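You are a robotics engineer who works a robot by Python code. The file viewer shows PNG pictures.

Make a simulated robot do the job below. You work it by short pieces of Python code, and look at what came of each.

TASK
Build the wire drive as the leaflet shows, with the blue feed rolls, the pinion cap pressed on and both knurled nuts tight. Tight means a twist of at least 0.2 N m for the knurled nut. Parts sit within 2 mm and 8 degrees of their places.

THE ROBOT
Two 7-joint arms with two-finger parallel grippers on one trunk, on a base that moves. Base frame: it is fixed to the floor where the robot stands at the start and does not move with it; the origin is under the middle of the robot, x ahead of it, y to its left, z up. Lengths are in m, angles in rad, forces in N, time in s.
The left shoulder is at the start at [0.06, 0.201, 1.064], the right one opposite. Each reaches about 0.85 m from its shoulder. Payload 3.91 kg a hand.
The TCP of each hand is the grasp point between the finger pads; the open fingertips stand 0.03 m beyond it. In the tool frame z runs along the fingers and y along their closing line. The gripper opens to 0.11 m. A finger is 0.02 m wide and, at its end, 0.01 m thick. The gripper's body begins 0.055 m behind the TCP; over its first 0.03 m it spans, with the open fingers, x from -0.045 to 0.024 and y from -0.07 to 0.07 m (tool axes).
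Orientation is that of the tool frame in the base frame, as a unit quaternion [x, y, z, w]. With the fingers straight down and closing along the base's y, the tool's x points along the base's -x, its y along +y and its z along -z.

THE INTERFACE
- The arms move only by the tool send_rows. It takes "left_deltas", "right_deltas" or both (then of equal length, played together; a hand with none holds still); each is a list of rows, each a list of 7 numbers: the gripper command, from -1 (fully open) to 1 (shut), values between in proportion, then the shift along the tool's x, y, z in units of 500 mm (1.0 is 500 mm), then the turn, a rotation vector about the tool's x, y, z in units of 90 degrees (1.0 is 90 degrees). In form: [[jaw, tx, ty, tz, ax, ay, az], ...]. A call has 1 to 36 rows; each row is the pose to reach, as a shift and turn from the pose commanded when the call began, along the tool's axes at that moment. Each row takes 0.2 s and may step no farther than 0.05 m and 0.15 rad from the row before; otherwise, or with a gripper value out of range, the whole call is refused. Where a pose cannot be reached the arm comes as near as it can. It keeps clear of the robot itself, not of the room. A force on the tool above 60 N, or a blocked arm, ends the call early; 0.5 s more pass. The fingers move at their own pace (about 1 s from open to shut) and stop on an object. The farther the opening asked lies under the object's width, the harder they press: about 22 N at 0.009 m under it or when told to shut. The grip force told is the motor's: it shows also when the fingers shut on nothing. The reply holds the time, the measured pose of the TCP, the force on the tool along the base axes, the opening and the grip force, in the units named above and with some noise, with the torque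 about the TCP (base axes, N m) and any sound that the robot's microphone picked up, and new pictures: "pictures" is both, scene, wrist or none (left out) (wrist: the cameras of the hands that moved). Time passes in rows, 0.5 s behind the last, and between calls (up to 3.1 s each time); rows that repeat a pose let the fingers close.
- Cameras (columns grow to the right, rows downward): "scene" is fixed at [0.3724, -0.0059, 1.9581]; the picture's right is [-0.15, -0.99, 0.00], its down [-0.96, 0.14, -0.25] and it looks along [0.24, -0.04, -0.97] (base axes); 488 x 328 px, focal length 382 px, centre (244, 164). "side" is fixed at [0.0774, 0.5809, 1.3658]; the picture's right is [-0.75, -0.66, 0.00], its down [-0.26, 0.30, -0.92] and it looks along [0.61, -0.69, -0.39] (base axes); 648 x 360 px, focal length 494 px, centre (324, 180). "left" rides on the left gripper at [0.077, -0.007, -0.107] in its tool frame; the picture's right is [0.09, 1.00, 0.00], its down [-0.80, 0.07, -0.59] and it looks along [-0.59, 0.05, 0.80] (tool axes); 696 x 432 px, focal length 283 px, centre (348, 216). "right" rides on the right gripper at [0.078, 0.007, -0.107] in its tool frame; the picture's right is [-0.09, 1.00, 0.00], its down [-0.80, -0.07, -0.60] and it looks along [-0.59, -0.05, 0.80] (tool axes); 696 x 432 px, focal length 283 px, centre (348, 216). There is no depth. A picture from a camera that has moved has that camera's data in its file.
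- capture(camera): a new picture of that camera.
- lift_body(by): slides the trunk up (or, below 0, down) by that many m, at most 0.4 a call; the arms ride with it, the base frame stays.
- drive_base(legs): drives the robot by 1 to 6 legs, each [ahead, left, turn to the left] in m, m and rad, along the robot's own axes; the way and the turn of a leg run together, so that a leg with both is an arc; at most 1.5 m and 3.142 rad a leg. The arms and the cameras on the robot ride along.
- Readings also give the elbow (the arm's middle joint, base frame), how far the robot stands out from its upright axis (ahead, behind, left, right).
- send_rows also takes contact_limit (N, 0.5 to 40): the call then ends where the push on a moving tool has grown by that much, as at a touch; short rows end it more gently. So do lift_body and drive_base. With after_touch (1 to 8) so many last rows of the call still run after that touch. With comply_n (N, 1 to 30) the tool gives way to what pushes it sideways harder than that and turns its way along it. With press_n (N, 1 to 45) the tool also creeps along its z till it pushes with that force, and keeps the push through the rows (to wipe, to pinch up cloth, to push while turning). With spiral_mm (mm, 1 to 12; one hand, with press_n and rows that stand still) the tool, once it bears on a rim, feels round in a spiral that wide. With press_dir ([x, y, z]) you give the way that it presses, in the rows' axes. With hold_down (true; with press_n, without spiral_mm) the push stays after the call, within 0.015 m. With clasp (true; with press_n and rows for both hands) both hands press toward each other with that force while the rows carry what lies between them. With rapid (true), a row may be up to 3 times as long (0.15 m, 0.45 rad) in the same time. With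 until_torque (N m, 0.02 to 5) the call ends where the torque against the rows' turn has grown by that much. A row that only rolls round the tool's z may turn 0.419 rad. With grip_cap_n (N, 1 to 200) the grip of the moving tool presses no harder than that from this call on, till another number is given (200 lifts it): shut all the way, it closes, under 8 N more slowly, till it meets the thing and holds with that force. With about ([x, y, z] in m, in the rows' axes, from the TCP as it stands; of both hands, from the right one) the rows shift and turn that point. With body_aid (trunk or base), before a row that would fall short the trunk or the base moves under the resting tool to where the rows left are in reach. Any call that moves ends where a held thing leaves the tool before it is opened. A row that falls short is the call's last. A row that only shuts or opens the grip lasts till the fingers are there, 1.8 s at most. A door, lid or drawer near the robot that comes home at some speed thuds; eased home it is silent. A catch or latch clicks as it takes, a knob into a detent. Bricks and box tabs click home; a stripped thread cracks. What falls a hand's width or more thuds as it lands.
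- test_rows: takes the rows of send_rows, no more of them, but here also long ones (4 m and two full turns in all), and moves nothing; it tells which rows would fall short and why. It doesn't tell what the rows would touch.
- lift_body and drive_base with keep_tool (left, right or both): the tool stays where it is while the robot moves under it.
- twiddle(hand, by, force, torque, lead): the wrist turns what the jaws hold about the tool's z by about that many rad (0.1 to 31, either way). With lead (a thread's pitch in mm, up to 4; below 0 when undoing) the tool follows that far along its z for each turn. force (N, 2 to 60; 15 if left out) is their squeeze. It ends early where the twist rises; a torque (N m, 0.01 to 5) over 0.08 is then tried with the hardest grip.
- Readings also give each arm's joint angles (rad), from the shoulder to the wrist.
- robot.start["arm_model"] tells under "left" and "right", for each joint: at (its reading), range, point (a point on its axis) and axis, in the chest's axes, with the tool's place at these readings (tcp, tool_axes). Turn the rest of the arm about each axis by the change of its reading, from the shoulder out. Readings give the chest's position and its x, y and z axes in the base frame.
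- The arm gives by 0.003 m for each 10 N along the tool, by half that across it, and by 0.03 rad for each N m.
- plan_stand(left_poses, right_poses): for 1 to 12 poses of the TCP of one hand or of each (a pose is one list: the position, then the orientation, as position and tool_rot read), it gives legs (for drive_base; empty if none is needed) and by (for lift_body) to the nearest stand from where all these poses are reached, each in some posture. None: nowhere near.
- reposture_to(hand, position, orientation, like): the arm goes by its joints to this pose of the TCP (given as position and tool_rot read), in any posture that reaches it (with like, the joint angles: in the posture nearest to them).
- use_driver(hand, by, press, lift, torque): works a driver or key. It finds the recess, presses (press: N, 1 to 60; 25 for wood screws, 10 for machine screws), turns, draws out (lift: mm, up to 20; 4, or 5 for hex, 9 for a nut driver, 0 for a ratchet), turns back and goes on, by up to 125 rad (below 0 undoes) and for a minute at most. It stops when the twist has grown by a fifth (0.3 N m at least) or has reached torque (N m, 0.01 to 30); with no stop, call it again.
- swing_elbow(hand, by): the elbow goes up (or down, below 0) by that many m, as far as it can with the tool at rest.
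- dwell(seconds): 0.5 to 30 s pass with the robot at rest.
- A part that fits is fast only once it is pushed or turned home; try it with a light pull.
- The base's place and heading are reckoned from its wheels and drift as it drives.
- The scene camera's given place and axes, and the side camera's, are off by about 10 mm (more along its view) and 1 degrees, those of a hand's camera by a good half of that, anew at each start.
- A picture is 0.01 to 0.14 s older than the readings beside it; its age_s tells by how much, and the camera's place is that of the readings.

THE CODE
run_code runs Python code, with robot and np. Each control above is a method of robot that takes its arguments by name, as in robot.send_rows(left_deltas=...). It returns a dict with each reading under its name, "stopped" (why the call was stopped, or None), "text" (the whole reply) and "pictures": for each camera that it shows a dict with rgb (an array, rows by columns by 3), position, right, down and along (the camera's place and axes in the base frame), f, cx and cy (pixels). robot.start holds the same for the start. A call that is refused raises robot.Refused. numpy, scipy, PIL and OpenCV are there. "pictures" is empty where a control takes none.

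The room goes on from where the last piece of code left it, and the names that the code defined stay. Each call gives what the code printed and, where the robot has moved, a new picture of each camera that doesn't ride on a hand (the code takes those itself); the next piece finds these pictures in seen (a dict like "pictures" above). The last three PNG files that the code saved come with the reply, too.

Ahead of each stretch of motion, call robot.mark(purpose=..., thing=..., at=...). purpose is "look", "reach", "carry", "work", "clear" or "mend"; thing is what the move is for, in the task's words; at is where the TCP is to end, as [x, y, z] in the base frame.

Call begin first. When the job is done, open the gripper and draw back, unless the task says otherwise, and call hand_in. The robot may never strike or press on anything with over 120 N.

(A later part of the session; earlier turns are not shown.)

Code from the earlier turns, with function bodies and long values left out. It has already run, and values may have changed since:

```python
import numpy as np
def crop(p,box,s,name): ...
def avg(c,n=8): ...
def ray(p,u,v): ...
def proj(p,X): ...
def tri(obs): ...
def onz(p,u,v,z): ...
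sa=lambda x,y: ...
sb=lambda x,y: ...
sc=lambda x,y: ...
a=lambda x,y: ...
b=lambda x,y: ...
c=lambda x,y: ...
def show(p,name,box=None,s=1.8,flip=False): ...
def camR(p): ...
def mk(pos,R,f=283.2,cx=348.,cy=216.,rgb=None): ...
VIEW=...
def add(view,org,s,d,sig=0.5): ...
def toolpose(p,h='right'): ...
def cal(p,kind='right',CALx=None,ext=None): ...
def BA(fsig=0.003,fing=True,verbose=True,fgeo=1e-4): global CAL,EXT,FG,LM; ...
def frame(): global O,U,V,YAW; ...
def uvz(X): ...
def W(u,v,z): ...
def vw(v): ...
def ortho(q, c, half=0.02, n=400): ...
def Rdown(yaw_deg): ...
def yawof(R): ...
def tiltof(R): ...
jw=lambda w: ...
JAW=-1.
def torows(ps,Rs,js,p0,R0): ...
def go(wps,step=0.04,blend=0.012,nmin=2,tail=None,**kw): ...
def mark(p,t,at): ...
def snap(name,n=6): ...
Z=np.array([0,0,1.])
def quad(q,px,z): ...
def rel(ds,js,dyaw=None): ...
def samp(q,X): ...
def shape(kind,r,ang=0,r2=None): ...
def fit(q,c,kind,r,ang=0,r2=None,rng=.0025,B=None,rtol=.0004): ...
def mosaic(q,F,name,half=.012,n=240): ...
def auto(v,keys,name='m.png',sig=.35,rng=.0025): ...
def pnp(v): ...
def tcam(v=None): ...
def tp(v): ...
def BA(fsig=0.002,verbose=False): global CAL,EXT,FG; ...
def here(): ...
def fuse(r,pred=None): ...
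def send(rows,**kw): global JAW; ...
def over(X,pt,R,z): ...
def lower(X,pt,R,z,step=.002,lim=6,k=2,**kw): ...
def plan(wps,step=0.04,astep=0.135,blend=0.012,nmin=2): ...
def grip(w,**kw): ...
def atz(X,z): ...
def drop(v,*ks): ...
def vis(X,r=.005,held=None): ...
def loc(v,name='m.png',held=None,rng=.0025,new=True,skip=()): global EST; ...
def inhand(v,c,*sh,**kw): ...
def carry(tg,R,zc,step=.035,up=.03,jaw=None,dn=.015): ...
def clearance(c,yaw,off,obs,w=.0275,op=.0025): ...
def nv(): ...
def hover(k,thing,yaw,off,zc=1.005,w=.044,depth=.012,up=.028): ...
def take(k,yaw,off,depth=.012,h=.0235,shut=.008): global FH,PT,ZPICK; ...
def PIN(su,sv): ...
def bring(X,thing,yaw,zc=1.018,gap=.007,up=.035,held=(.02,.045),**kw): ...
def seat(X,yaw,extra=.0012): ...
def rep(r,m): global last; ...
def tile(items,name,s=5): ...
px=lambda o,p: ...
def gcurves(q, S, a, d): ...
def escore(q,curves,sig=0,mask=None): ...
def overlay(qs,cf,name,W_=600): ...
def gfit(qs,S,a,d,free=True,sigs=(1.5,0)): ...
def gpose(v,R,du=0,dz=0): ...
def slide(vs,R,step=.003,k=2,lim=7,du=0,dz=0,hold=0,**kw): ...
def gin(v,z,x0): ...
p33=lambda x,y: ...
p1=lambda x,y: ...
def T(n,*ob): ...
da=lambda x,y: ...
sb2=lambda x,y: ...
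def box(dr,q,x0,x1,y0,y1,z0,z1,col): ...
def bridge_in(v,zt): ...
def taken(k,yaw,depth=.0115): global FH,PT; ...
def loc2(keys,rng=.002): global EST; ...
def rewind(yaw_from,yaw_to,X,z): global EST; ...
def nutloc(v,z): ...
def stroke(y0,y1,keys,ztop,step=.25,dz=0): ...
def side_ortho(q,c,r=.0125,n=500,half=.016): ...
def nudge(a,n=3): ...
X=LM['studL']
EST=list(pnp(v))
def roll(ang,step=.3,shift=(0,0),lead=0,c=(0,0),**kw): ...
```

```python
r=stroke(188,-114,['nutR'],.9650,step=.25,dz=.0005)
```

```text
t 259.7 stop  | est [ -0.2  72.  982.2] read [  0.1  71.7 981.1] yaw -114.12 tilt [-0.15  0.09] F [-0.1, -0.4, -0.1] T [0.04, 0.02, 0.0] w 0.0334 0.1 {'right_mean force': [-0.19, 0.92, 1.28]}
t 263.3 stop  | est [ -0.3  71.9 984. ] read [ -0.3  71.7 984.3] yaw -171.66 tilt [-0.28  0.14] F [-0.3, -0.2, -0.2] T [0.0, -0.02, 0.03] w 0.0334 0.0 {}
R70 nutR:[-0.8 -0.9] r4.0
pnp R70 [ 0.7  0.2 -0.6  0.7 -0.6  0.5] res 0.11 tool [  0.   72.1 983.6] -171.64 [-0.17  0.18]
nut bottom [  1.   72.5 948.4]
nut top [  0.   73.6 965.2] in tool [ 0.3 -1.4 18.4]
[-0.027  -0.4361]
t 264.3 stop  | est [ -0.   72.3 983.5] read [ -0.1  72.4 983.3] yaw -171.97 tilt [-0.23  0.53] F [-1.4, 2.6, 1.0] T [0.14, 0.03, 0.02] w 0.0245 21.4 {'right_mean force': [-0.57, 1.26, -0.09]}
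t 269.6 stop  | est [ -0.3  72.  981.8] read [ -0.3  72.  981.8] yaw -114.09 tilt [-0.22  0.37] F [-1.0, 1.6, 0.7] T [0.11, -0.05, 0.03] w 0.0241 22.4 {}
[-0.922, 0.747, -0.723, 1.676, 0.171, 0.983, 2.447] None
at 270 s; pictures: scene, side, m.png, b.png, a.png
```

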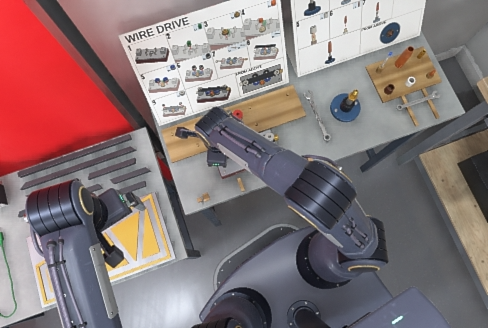

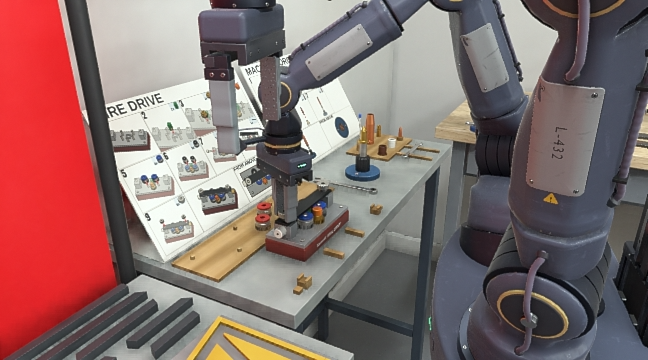

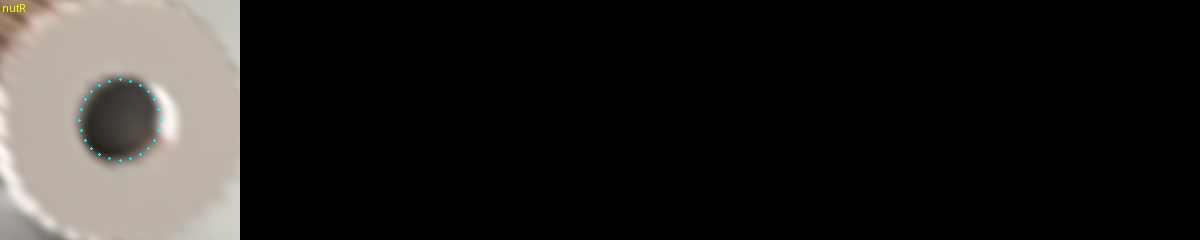

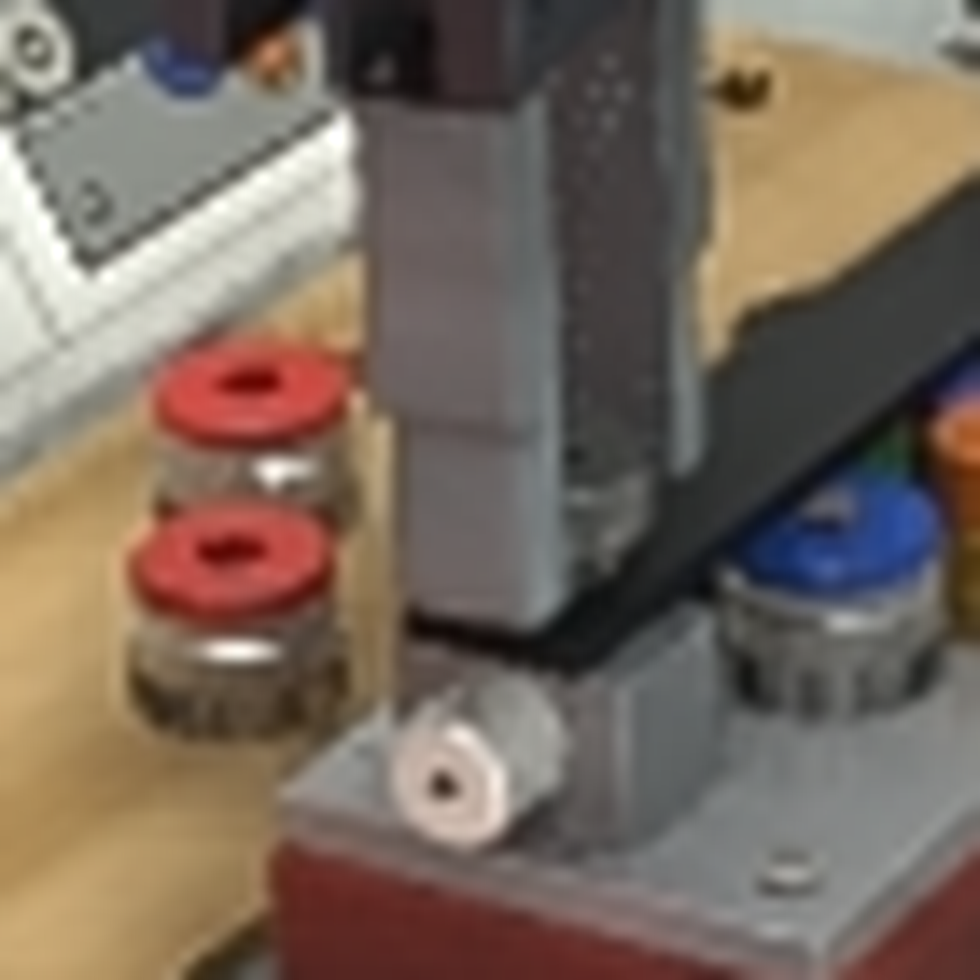

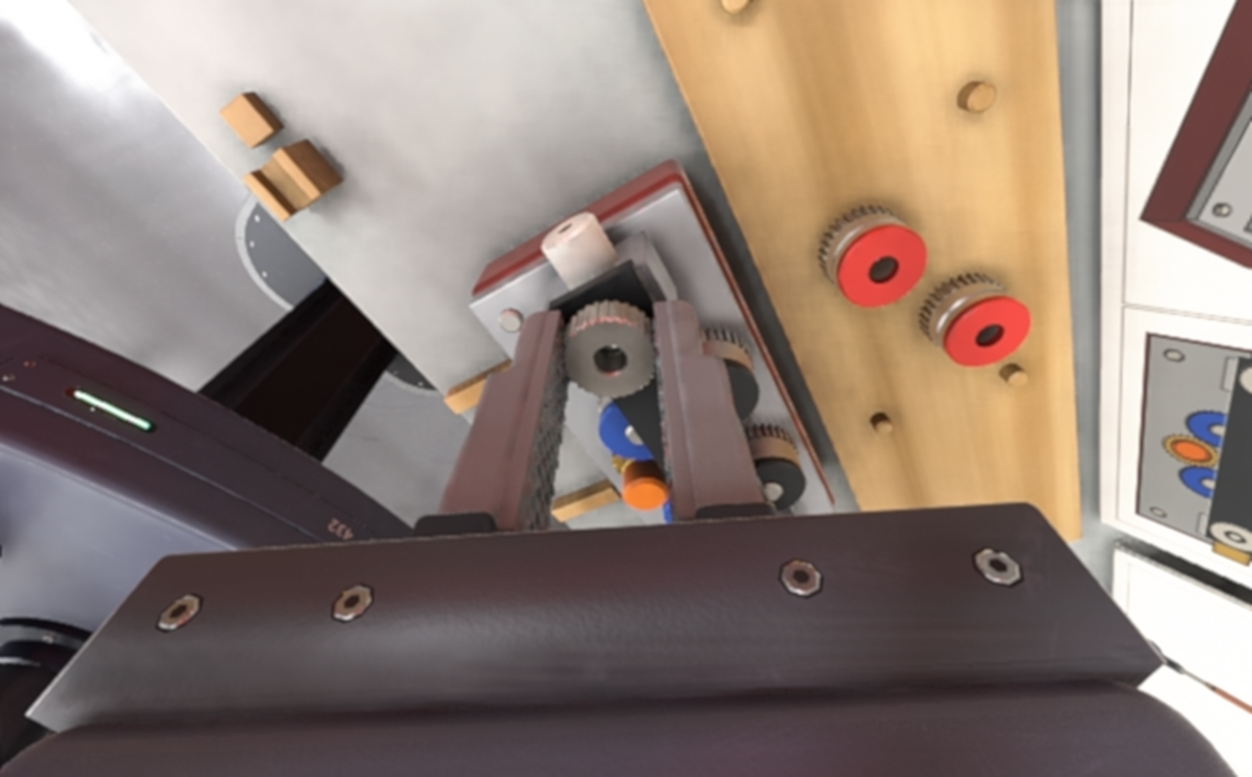

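```python
r=stroke(188,-114,['nutR'],.9637,step=.21,dz=.0005)
```

```text
t 270.3 stop  | est [ -0.3  71.2 981.3] read [ -0.4  70.4 980.8] yaw -114.23 tilt [-0.31  0.28] F [0.0, 0.3, -0.8] T [-0.02, 0.01, 0.0] w 0.0334 0.0 {'right_mean force': [-0.42, 0.73, 0.81]}
t 273.9 stop  | est [ -0.2  72.  981.9] read [ -0.3  72.1 981.5] yaw -171.91 tilt [-0.22  0.08] F [0.1, 0.2, -0.1] T [0.01, -0.03, 0.02] w 0.0334 0.1 {}
R71 nutR:[-0.5 -1.3] r4.0
pnp R71 [ 0.4 -0.  -0.1  0.1 -0.3  0.4] res 0.05 tool [ -0.3  72.3 981.1] -171.93 [-0.2   0.15]
nut bottom [  0.7  72.6 946. ]
nut top [  0.   73.  964.1] in tool [ 0.5 -0.6 17. ]
[ 0.3088 -0.644 ]
t 274.7 stop  | est [ -0.6  72.8 981.6] read [ -0.9  73.3 982. ] yaw -171.95 tilt [-0.04  0.52] F [-0.2, 1.5, -0.1] T [0.13, 0.05, -0.02] w 0.0246 22.1 {'right_mean force': [-0.03, 0.54, -0.3]}
t 280.1 stop stopped in row 25 (right hand): the torque grew by the amount asked; the commanded pose is | est [  0.1  70.6 981. ] read [  0.1  70.6 981. ] yaw -68.59 tilt [-0.19  0.3 ] F [-0.7, -0.3, -0.1] T [-0.01, 0.09, -0.13] w 0.0246 22.1 {}
[-0.787, 0.686, -0.518, 1.677, -0.003, 0.969, 1.792] stopped in row 25 (right hand): the torque grew by the amount asked; the commanded pose is now the measured one
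at 280 s; pictures: scene, side, m.png, b.png, a.png
```

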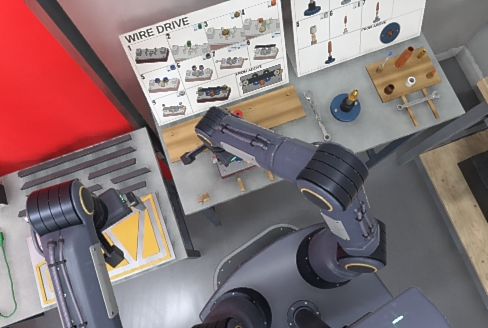

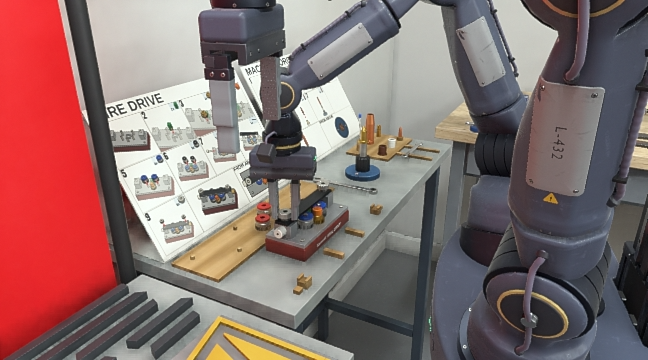

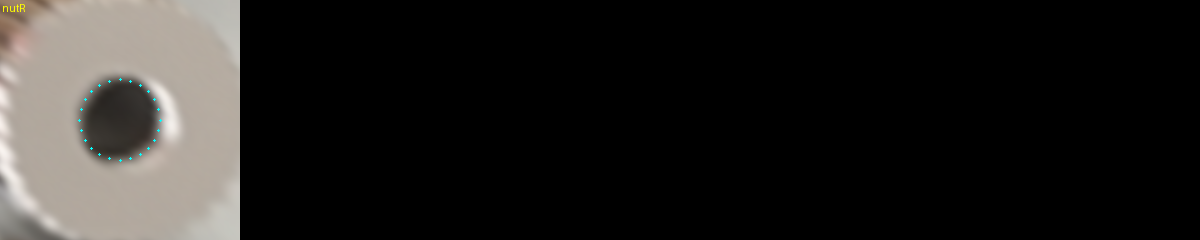

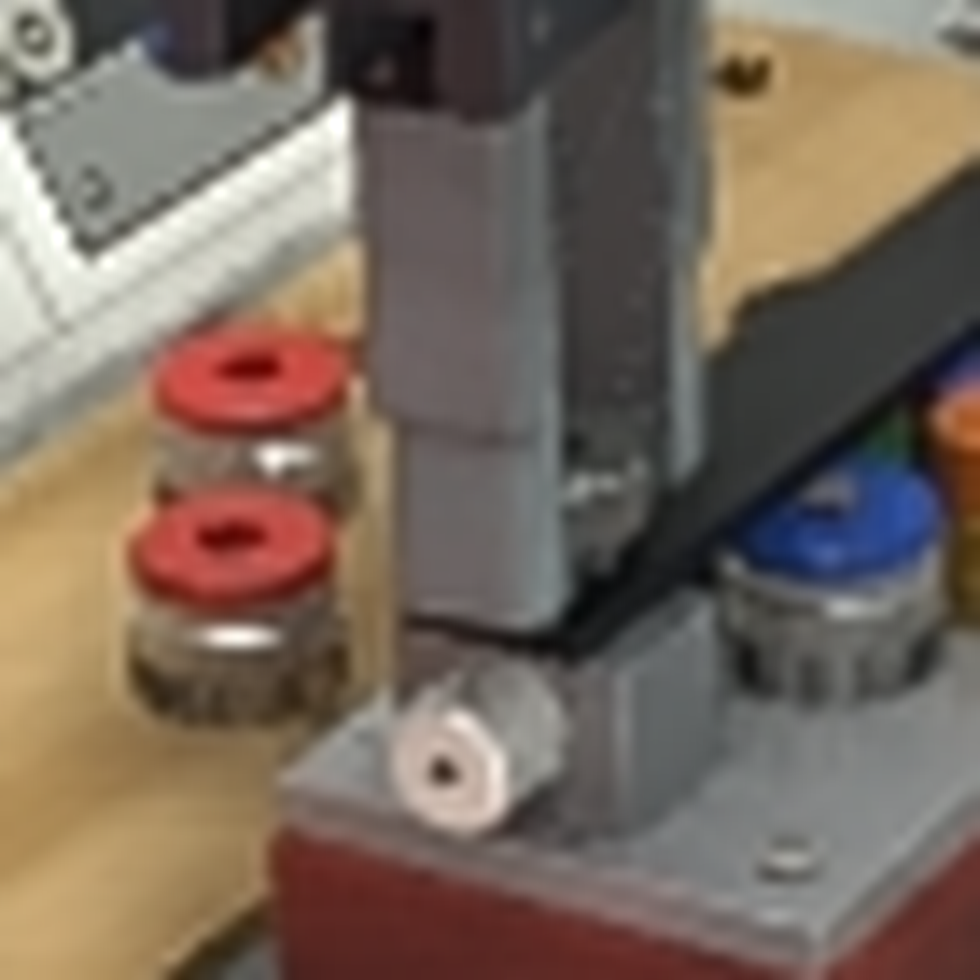

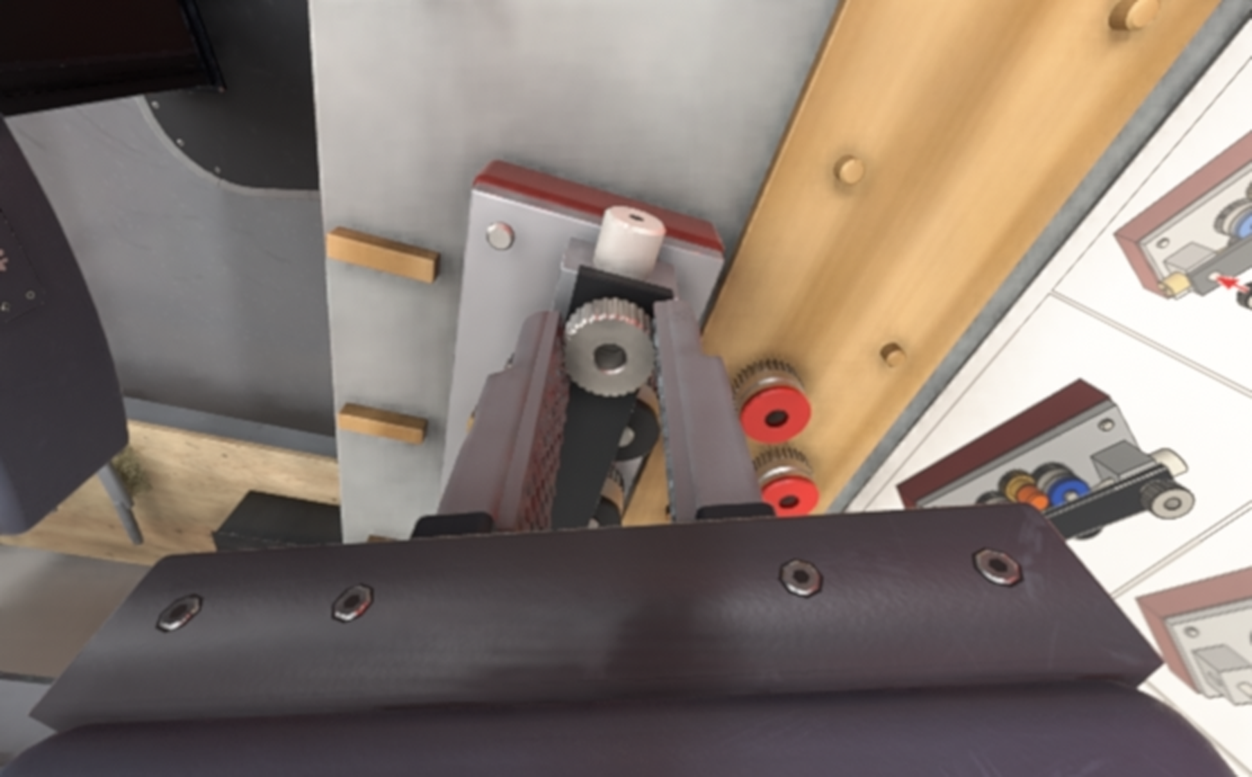

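```python
r=nudge(.09,4)
for i in range(5):
    tz=r['right_torque'][2]
    if tz>=.27: break
    r=nudge(.045)
print(r['right_torque'],r['text'])
```

```text
t 281.2 stop  | est [  0.3  70.8 980.9] read [  0.4  71.  980.7] yaw -72.95 tilt [-0.2   0.47] F [-1.6, 0.2, 0.1] T [0.02, -0.04, 0.26] w 0.0246 22.3 {}
t 282.4 stop  | est [ -0.1  70.9 980.8] read [ -0.4  71.  980.7] yaw -75.64 tilt [-0.23  0.41] F [-2.9, -1.6, 0.4] T [-0.01, 0.03, 0.23] w 0.0246 22.4 {}
t 283.3 stop  | est [ -0.   70.9 980.6] read [  0.   70.9 980.5] yaw -78.09 tilt [-0.16  0.2 ] F [-1.2, 0.8, -0.2] T [-0.04, 0.04, 0.27] w 0.0248 22.2 {}
[-0.04, 0.04, 0.27] clock: 283.3
left_position: [0.4754, 0.2452, 1.2322]
left_tool_rot: [-0.221, 0.975, 0.0, 0.0]
left_force: [-0.2, -0.3, 0.0]
left_torque: [-0.03, 0.03, -0.01]
left_width: 0.1099
left_finger_force: 0.1
left_joint angles: [-0.316, 0.098, 0.014, 1.405, -0.337, 1.747, 0.29]
left_elbow: [0.1674, 0.1947, 1.3854]
right_position: [0.6533, 0.0228, 0.9808]
right_tool_rot: [0.548, 0.837, 0.0, -0.002]
right_force: [-1.2, 0.8, -0.2]
right_torque: [-0.04, 0.04, 0.27]
right_width: 0.0248
right_finger_force: 22.2
right_joint angles: [-0.817, 0.696, -0.56, 1.677, 0.03, 0.969, 1.932]
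right_elbow: [0.4698, -0.1579, 1.3647]
right joints allow a turn about the tool's z of: [1.92, -5.585]
trunk travel left (down, up): [-0.509, 0.081]
robot x, y, heading: [0.2191, -0.1201, 0.446]
stands out: [0.51, 0.287, 0.379, 0.298]
chest position: [0.221, -0.1199, 1.0651]
chest axes: [[0.9035, 0.4286, -0.0015], [-0.4286, 0.9035, -0.0006], [0.0011, 0.0012, 1.0]]
at 283 s; pictures: scene, side
```

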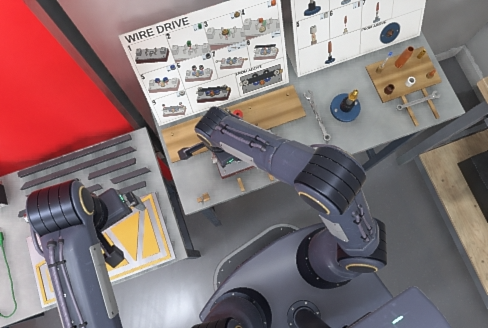

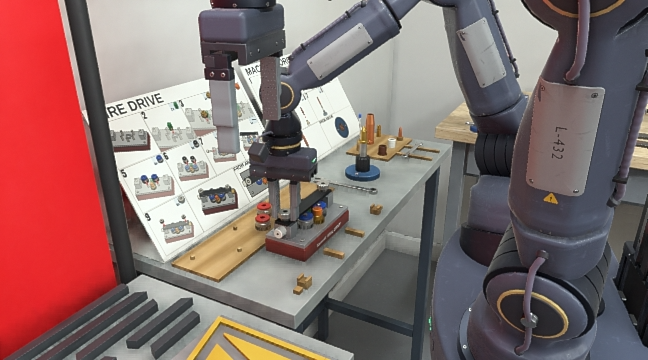

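```python
r=nudge(.06)
print(r['right_torque'])
q=snap('T');show(q,'a.png')
show(avg('side'),'b.png',(250,165,370,265),10)
```

```text
t 284.1 stop  | est [  0.1  70.2 980.3] read [  0.2  69.5 979.9] yaw -81.44 tilt [-0.28  0.51] F [-2.4, -1.5, 0.5] T [-0.03, -0.01, 0.18] w 0.0246 22.1 {}
[-0.03, -0.01, 0.18]
at 284 s; pictures: scene, side, a.png, b.png
```

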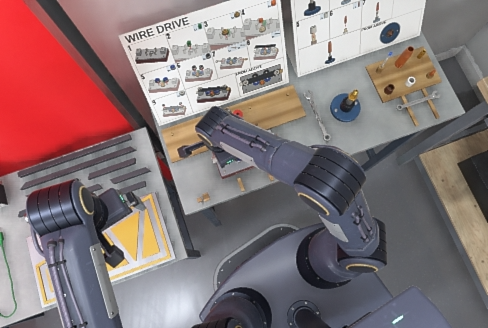

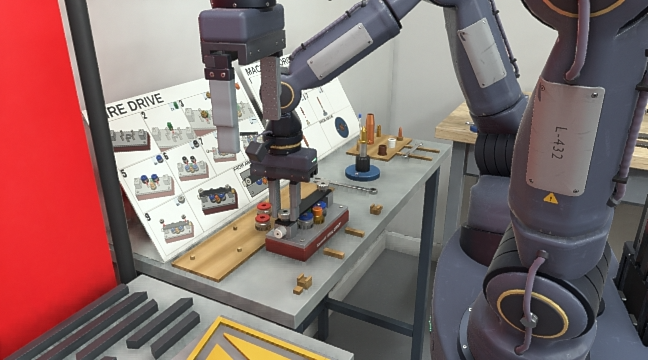

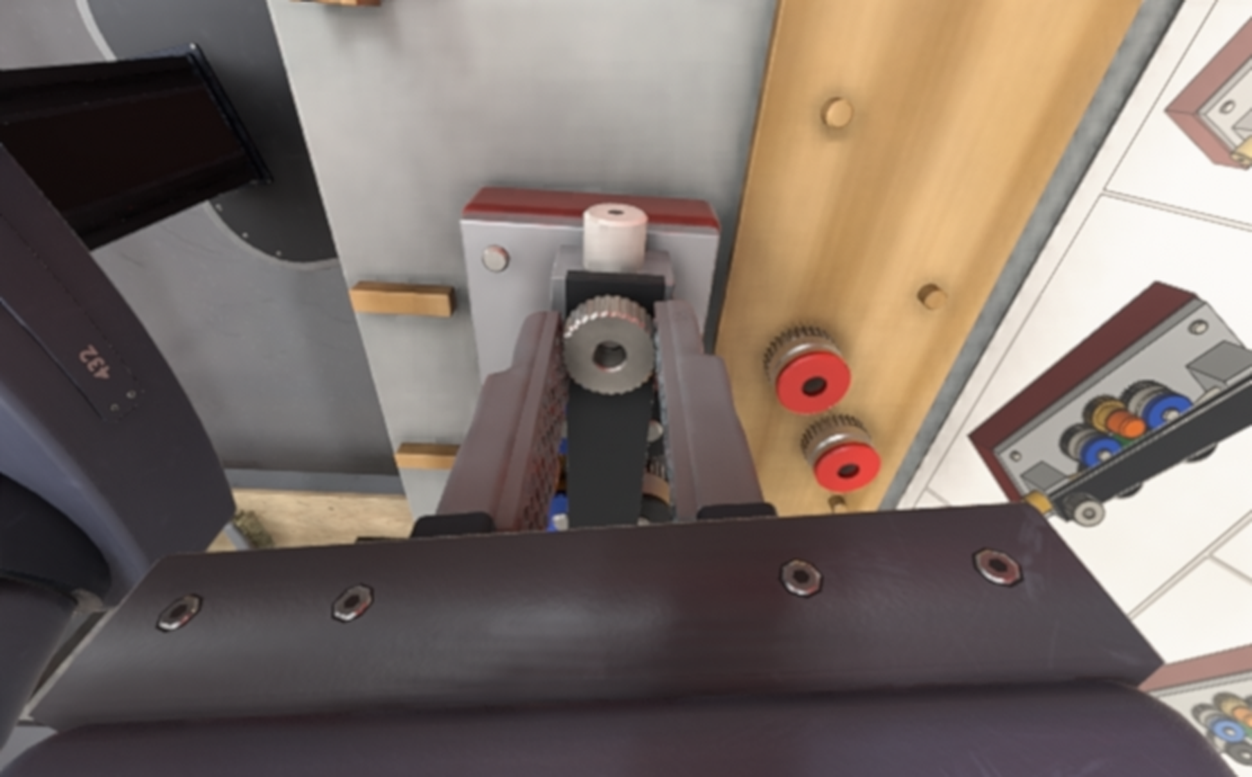

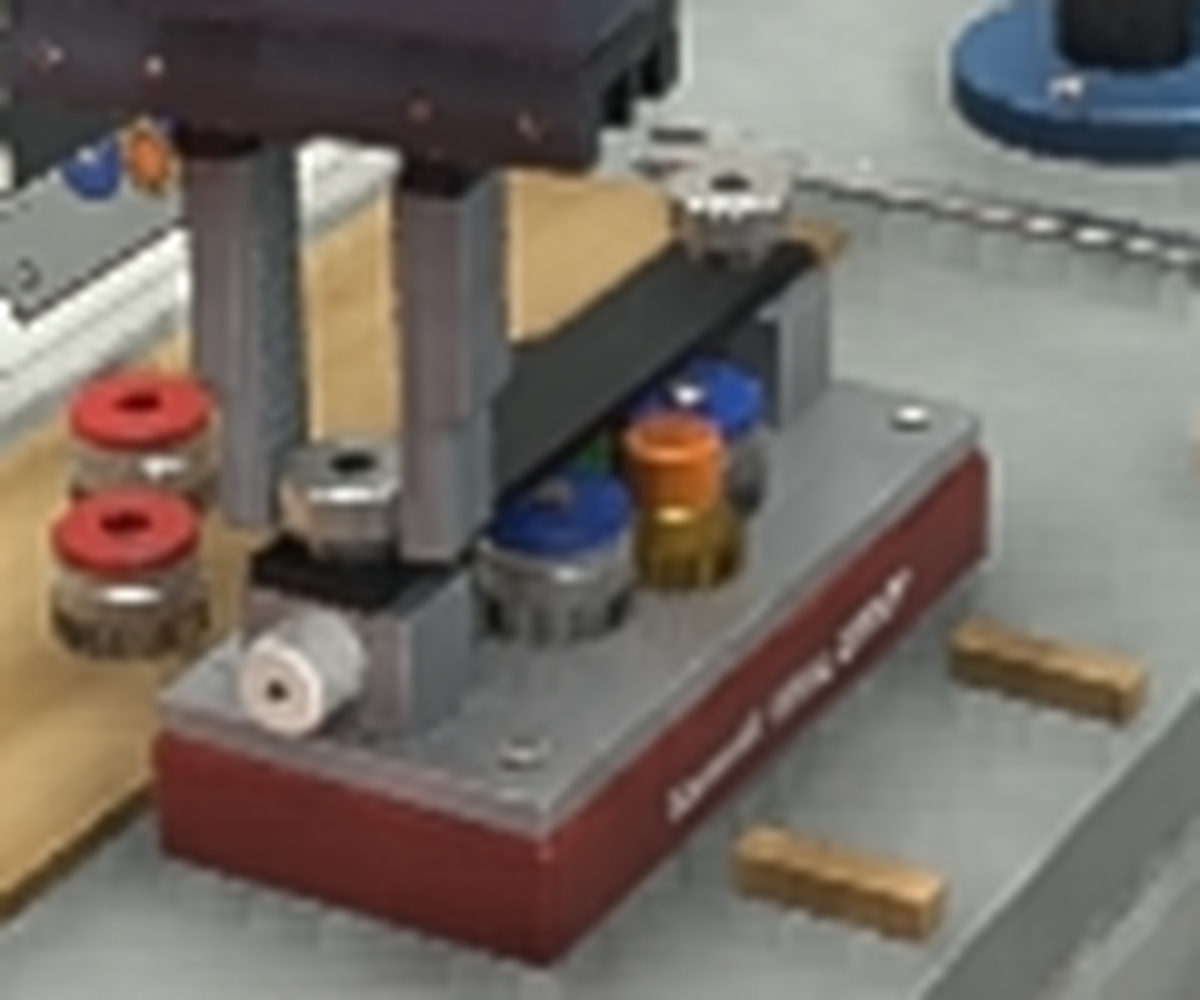

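```python
A0=avg('right')
show(A0,'a.png',(300,150,380,230),12)
```

```text
at 284 s; pictures: a.png
```

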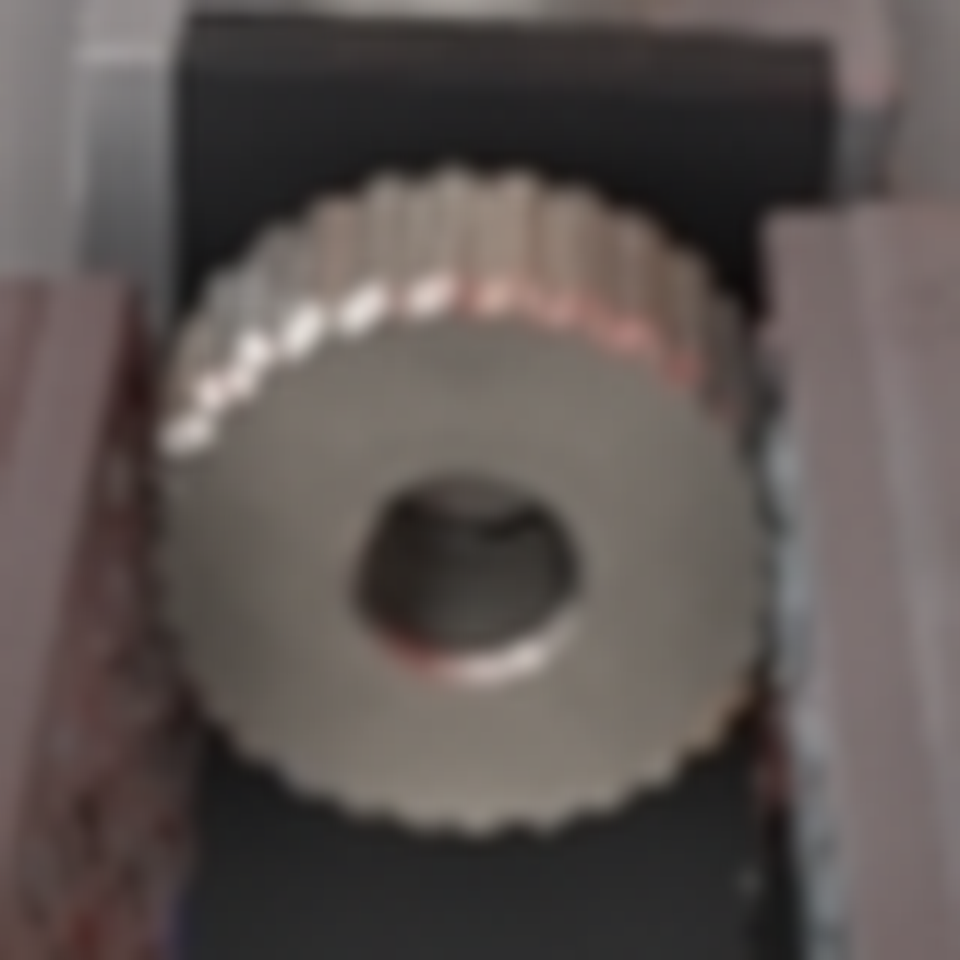

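```python
r=nudge(.055)
A1=avg('right')
from scipy.ndimage import map_coordinates
def phase(p):
    # unwrap the rim of the nut's top face, in the camera's own frame
    g=p['rgb'].astype(float).mean(2)
    th=np.radians(np.linspace(50,130,161));rr=np.linspace(18,28,101)
    cx,cy=338.2,196.0
    I=np.array([map_coordinates(g,[cy+rr*np.sin(t)*.9,cx+rr*np.cos(t)],order=3) for t in th])
    e=[]
    for row in I:
        m=(row[:15].mean()+row[-8:].mean())/2;k=np.argmax(row<m);e.append(rr[k-1]+(row[k-1]-m)/(row[k-1]-row[k])*.1)
    e=np.array(e);e0=e-np.polyval(np.polyfit(th,e,3),th)
    out=[]
    for N in (26,28,30,32):
        c=(e0*np.exp(-1j*N*(th-np.pi/2))).mean();out.append((N,round(abs(c),3),round(-np.degrees(np.angle(c))/N,2)))
    return out
print(phase(A0));print(phase(A1))
from PIL import Image
ims=[Image.fromarray(p['rgb']).crop((300,150,380,230)).resize((800,800),Image.BICUBIC) for p in (A0,A1)]
o=Image.new('RGB',(1600,800));o.paste(ims[0],(0,0));o.paste(ims[1],(800,0));o.save('a.png')
```

```text
t 284.9 stop  | est [ -0.1  70.  980.2] read [ -0.3  69.9 980.2] yaw -84.6 tilt [-0.24  0.07] F [-2.9, -2.3, 0.4] T [-0.01, 0.01, 0.16] w 0.025 22.1 {}
[(26, np.float64(0.039), np.float64(-3.32)), (28, np.float64(0.122), np.float64(-3.63)), (30, np.float64(0.15), np.float64(-3.4)), (32, np.float64(0.087), np.float64(-3.2))]
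[(26, np.float64(0.115), np.float64(6.14)), (28, np.float64(0.19), np.float64(6.1)), (30, np.float64(0.163), np.float64(5.72)), (32, np.float64(0.069), np.float64(4.58))]
at 285 s; pictures: scene, side, a.png
```

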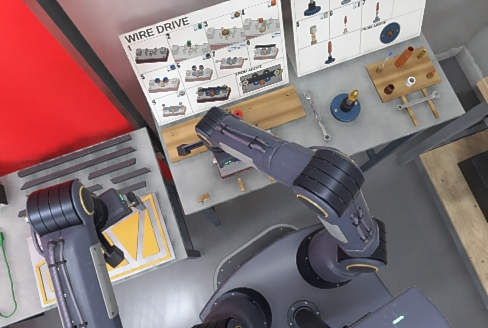

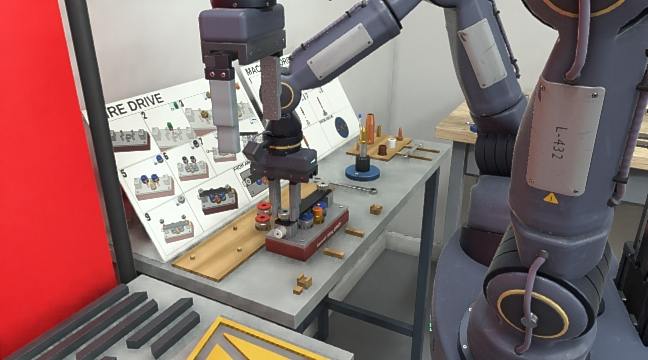

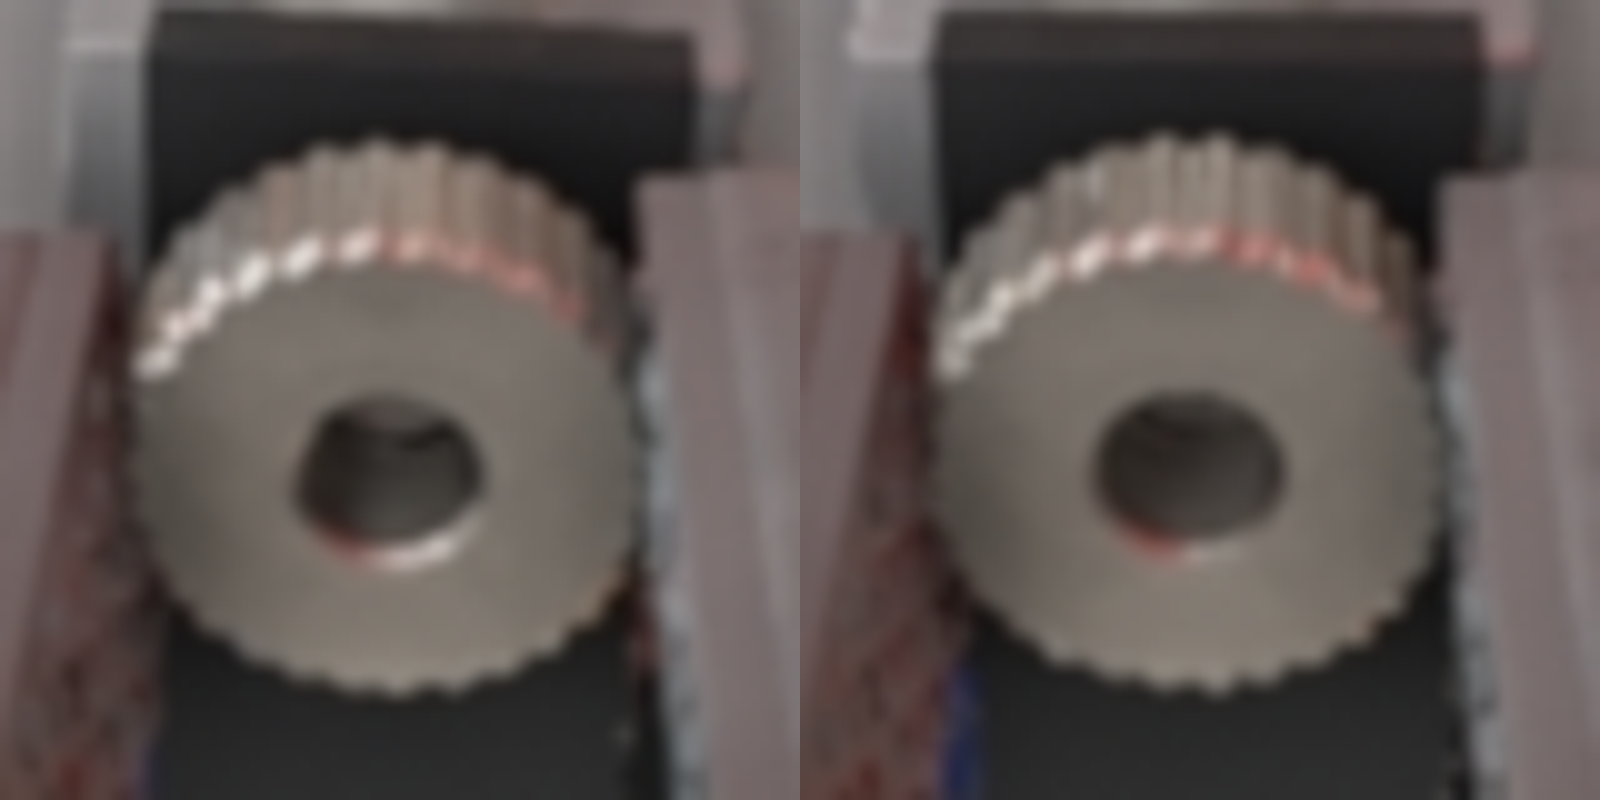

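```python
Pend=W(-0.055,-0.02,1.115)
mark('clear','knurled nut',Pend)
grip(.04)
p0,R0=here()
r=go([(p0+Z*.035,R0,jw(.05)),(Pend,Rdown(0),jw(.11))],step=.03,blend=.012)
print(r['text'])
q=snap('F',10);show(q,'a.png')
show(avg('side'),'b.png',(250,165,370,265),10)
```

```text
t 285.9 stop  | est [  0.8  69.9 980.6] read [  1.6  69.7 980.9] yaw -85.32 tilt [-0.24  0.6 ] F [-0.4, 0.0, -0.1] T [-0.02, 0.0, 0.01] w 0.04 0.2 {'right_mean force': [-1.59, -0.74, -0.67]}
t 289.8 stop  | est [ -54.9  -19.9 1115.1] read [ -54.7  -19.8 1115.2] yaw 0.13 tilt [ 0.07 -0.01] F [0.4, -0.6, -0.2] T [-0.01, 0.04, 0.0] w 0.1098 0.1 {}
clock: 289.8
left_position: [0.4749, 0.244, 1.2332]
left_tool_rot: [-0.221, 0.975, 0.0, 0.0]
left_force: [0.4, 0.2, -0.3]
left_torque: [0.01, 0.02, -0.02]
left_width: 0.1099
left_finger_force: 0.0
left_joint angles: [-0.316, 0.099, 0.014, 1.403, -0.337, 1.747, 0.288]
left_elbow: [0.1674, 0.1947, 1.3854]
right_position: [0.6175, -0.0771, 1.1155]
right_tool_rot: [-0.102, 0.995, 0.0, 0.001]
right_force: [0.4, -0.6, -0.2]
right_torque: [-0.01, 0.04, 0.0]
right_width: 0.1098
right_finger_force: 0.1
right_joint angles: [-0.771, 0.195, -0.368, 1.766, -0.26, 1.337, 0.719]
right_elbow: [0.436, -0.3184, 1.391]
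right joints allow a turn about the tool's z of: [3.491, -3.84]
trunk travel left (down, up): [-0.509, 0.081]
robot x, y, heading: [0.2191, -0.1201, 0.446]
stands out: [0.435, 0.287, 0.379, 0.34]
chest position: [0.2216, -0.1196, 1.065]
chest axes: [[0.9035, 0.4286, -0.0013], [-0.4286, 0.9035, -0.0002], [0.0011, 0.0007, 1.0]]
at 290 s; pictures: scene, side, a.png, b.png
```

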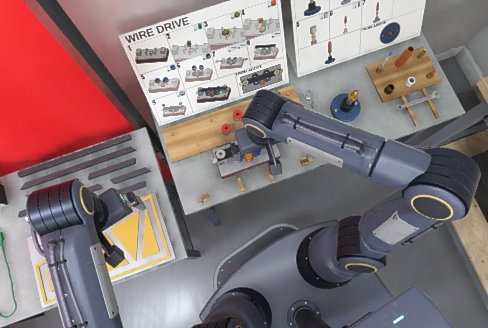

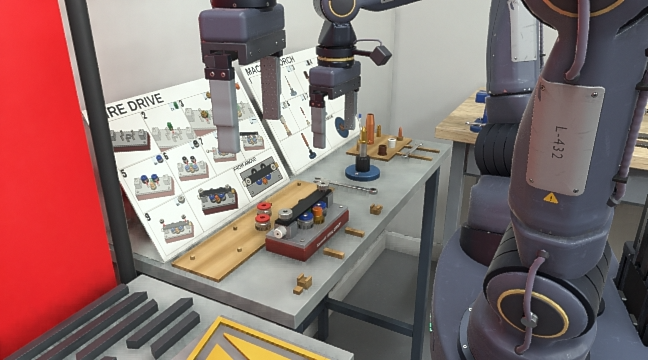

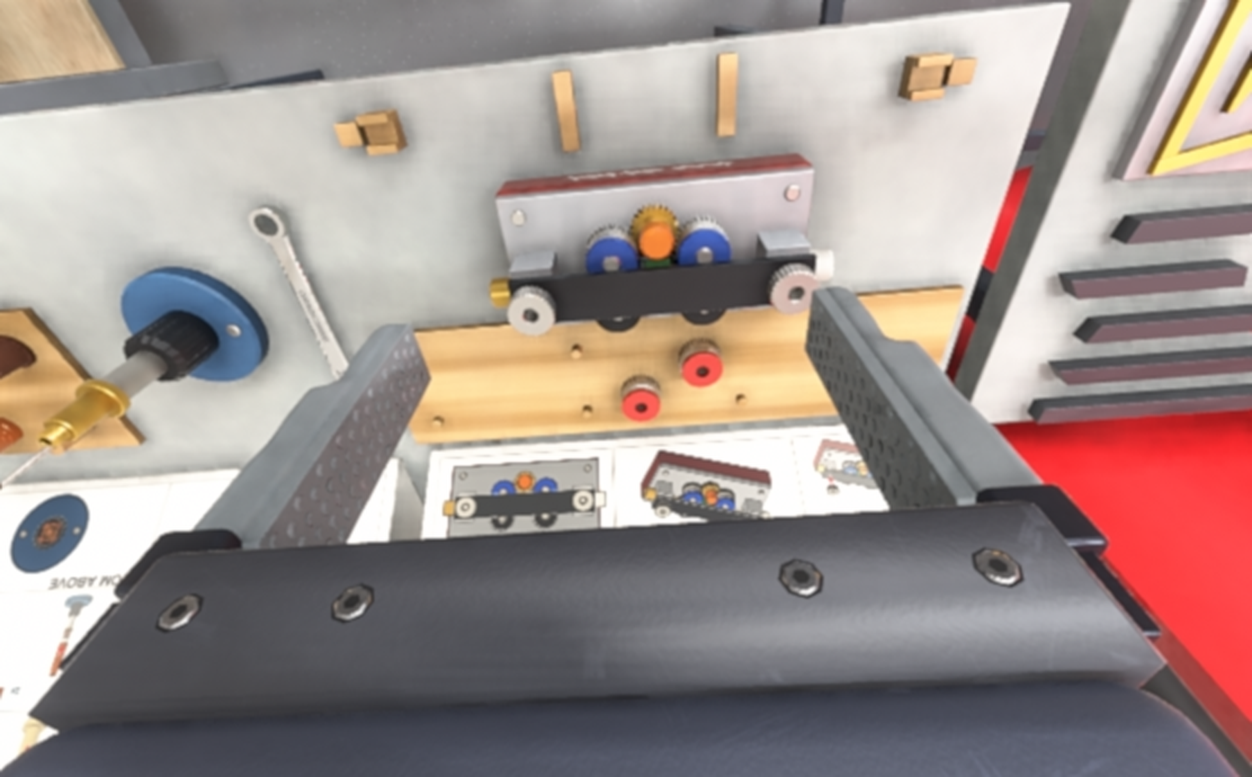

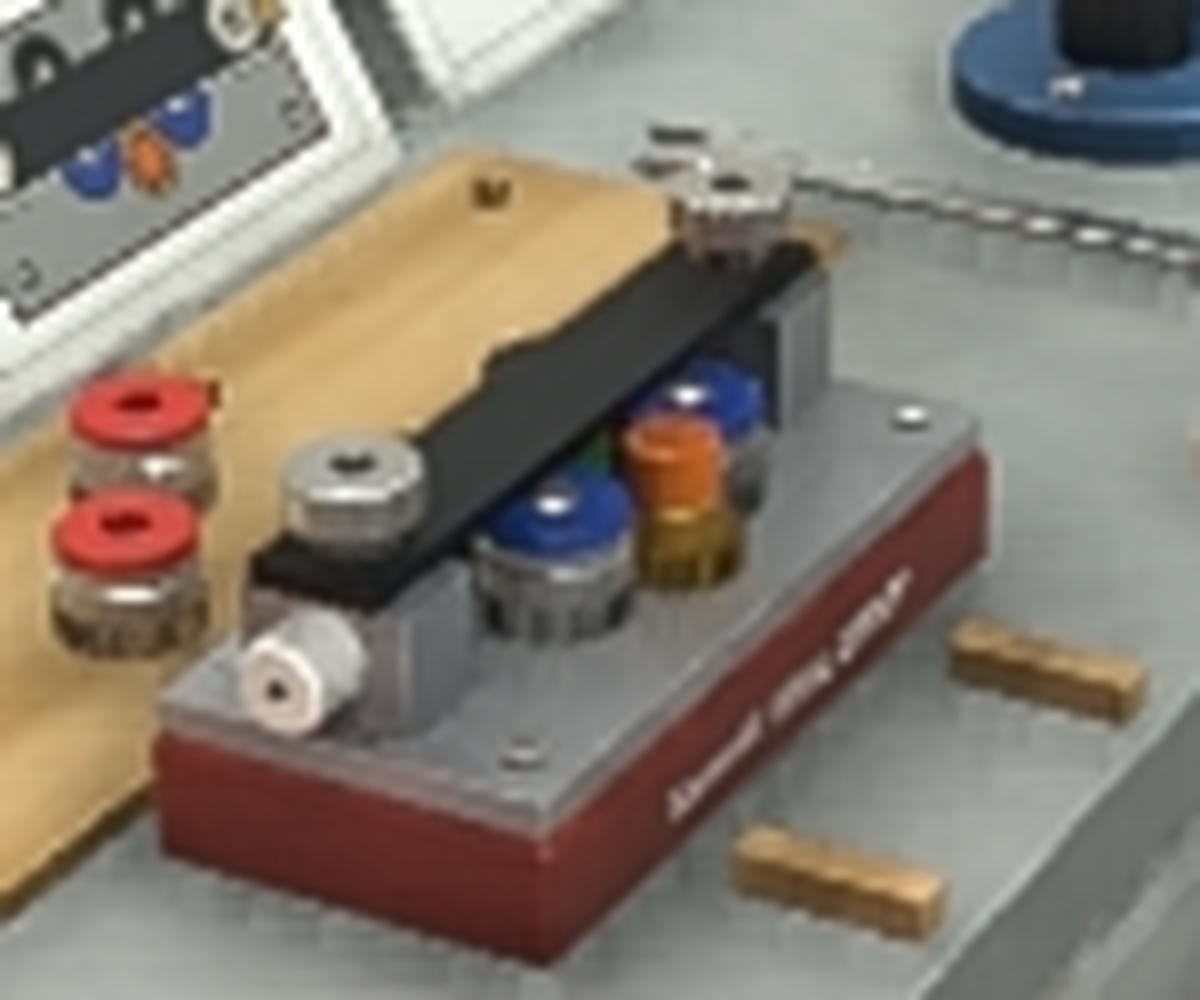

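```python
v='F';EXT[v]=np.r_[EST[0]-toolpose(VIEW[v][1])[0],0,0,0]
try:
    auto(v,['scrL','scrR','red1','red2','ring'],'m.png',rng=.003);E=pnp(v)
except Exception as e: print('loc',e)
q=vw(v)
from PIL import ImageDraw
box=(255,70,475,200);s=7
im=Image.fromarray(q['rgb']).crop(box).resize(((box[2]-box[0])*s,(box[3]-box[1])*s),Image.BICUBIC);d=ImageDraw.Draw(im)
def dot(P,c='cyan'):
    a,b=proj(q,P);a=(a+.5-box[0])*s;b=(b+.5-box[1])*s;d.ellipse((a-1.3,b-1.3,a+1.3,b+1.3),fill=c)
for c,rad in ((W(0,.0717,.9615),.0125),(W(0,-.0717,.9615),.0125),(W(-.0267,0,.943),.009)):
    for t in np.linspace(0,2*np.pi,24,endpoint=False): dot(c+rad*(np.cos(t)*U+np.sin(t)*V))
im.save('a.png')
for nm,Xs in (('L',LM['studL']),('R',LM['studR'])):
    f=fit(q,atz(Xs,.9615),'c',.0043);o,dd=ray(q,*proj(q,f['c']));t=(Xs-o)[:2]@dd[:2]/(dd[:2]@dd[:2]);print(nm,(uvz(o+t*dd)*1e3).round(1))
pl=avg('left');show(pl,'b.png')
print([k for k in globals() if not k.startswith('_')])
```

```text
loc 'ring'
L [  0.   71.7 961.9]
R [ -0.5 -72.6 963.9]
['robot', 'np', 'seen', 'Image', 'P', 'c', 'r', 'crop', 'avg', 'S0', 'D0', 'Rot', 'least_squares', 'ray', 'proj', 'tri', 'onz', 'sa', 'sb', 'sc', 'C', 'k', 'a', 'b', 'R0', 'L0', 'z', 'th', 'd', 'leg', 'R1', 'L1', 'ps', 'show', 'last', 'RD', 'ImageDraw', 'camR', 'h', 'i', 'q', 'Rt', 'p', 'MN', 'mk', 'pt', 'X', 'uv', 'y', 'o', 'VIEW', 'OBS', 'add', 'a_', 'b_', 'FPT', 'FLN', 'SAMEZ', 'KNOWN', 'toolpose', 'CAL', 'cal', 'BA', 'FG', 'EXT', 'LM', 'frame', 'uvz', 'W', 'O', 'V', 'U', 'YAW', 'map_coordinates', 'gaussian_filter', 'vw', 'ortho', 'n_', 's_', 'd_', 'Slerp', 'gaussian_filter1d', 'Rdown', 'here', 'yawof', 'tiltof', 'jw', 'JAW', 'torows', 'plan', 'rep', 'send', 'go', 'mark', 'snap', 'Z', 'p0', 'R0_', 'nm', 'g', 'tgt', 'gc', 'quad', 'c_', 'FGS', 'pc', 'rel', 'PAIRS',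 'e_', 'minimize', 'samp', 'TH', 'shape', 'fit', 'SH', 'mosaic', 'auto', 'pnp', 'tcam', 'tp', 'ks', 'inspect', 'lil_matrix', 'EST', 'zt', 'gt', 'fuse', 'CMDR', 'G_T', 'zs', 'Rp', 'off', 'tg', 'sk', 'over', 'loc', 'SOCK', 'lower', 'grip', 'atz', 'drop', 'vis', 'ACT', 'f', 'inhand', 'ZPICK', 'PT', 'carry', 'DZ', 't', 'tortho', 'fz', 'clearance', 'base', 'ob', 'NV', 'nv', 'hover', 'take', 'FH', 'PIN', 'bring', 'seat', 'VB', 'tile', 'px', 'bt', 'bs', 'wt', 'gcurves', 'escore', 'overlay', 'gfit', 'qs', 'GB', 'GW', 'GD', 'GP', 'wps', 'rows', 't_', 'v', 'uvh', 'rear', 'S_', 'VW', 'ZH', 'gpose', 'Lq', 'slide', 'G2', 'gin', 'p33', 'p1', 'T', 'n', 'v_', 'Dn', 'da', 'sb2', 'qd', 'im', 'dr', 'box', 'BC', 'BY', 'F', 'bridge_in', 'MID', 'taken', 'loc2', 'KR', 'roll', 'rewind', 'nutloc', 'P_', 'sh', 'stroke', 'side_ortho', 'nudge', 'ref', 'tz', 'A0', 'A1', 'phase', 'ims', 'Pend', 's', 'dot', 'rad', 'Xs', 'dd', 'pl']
at 290 s; pictures: a.png, b.png
```

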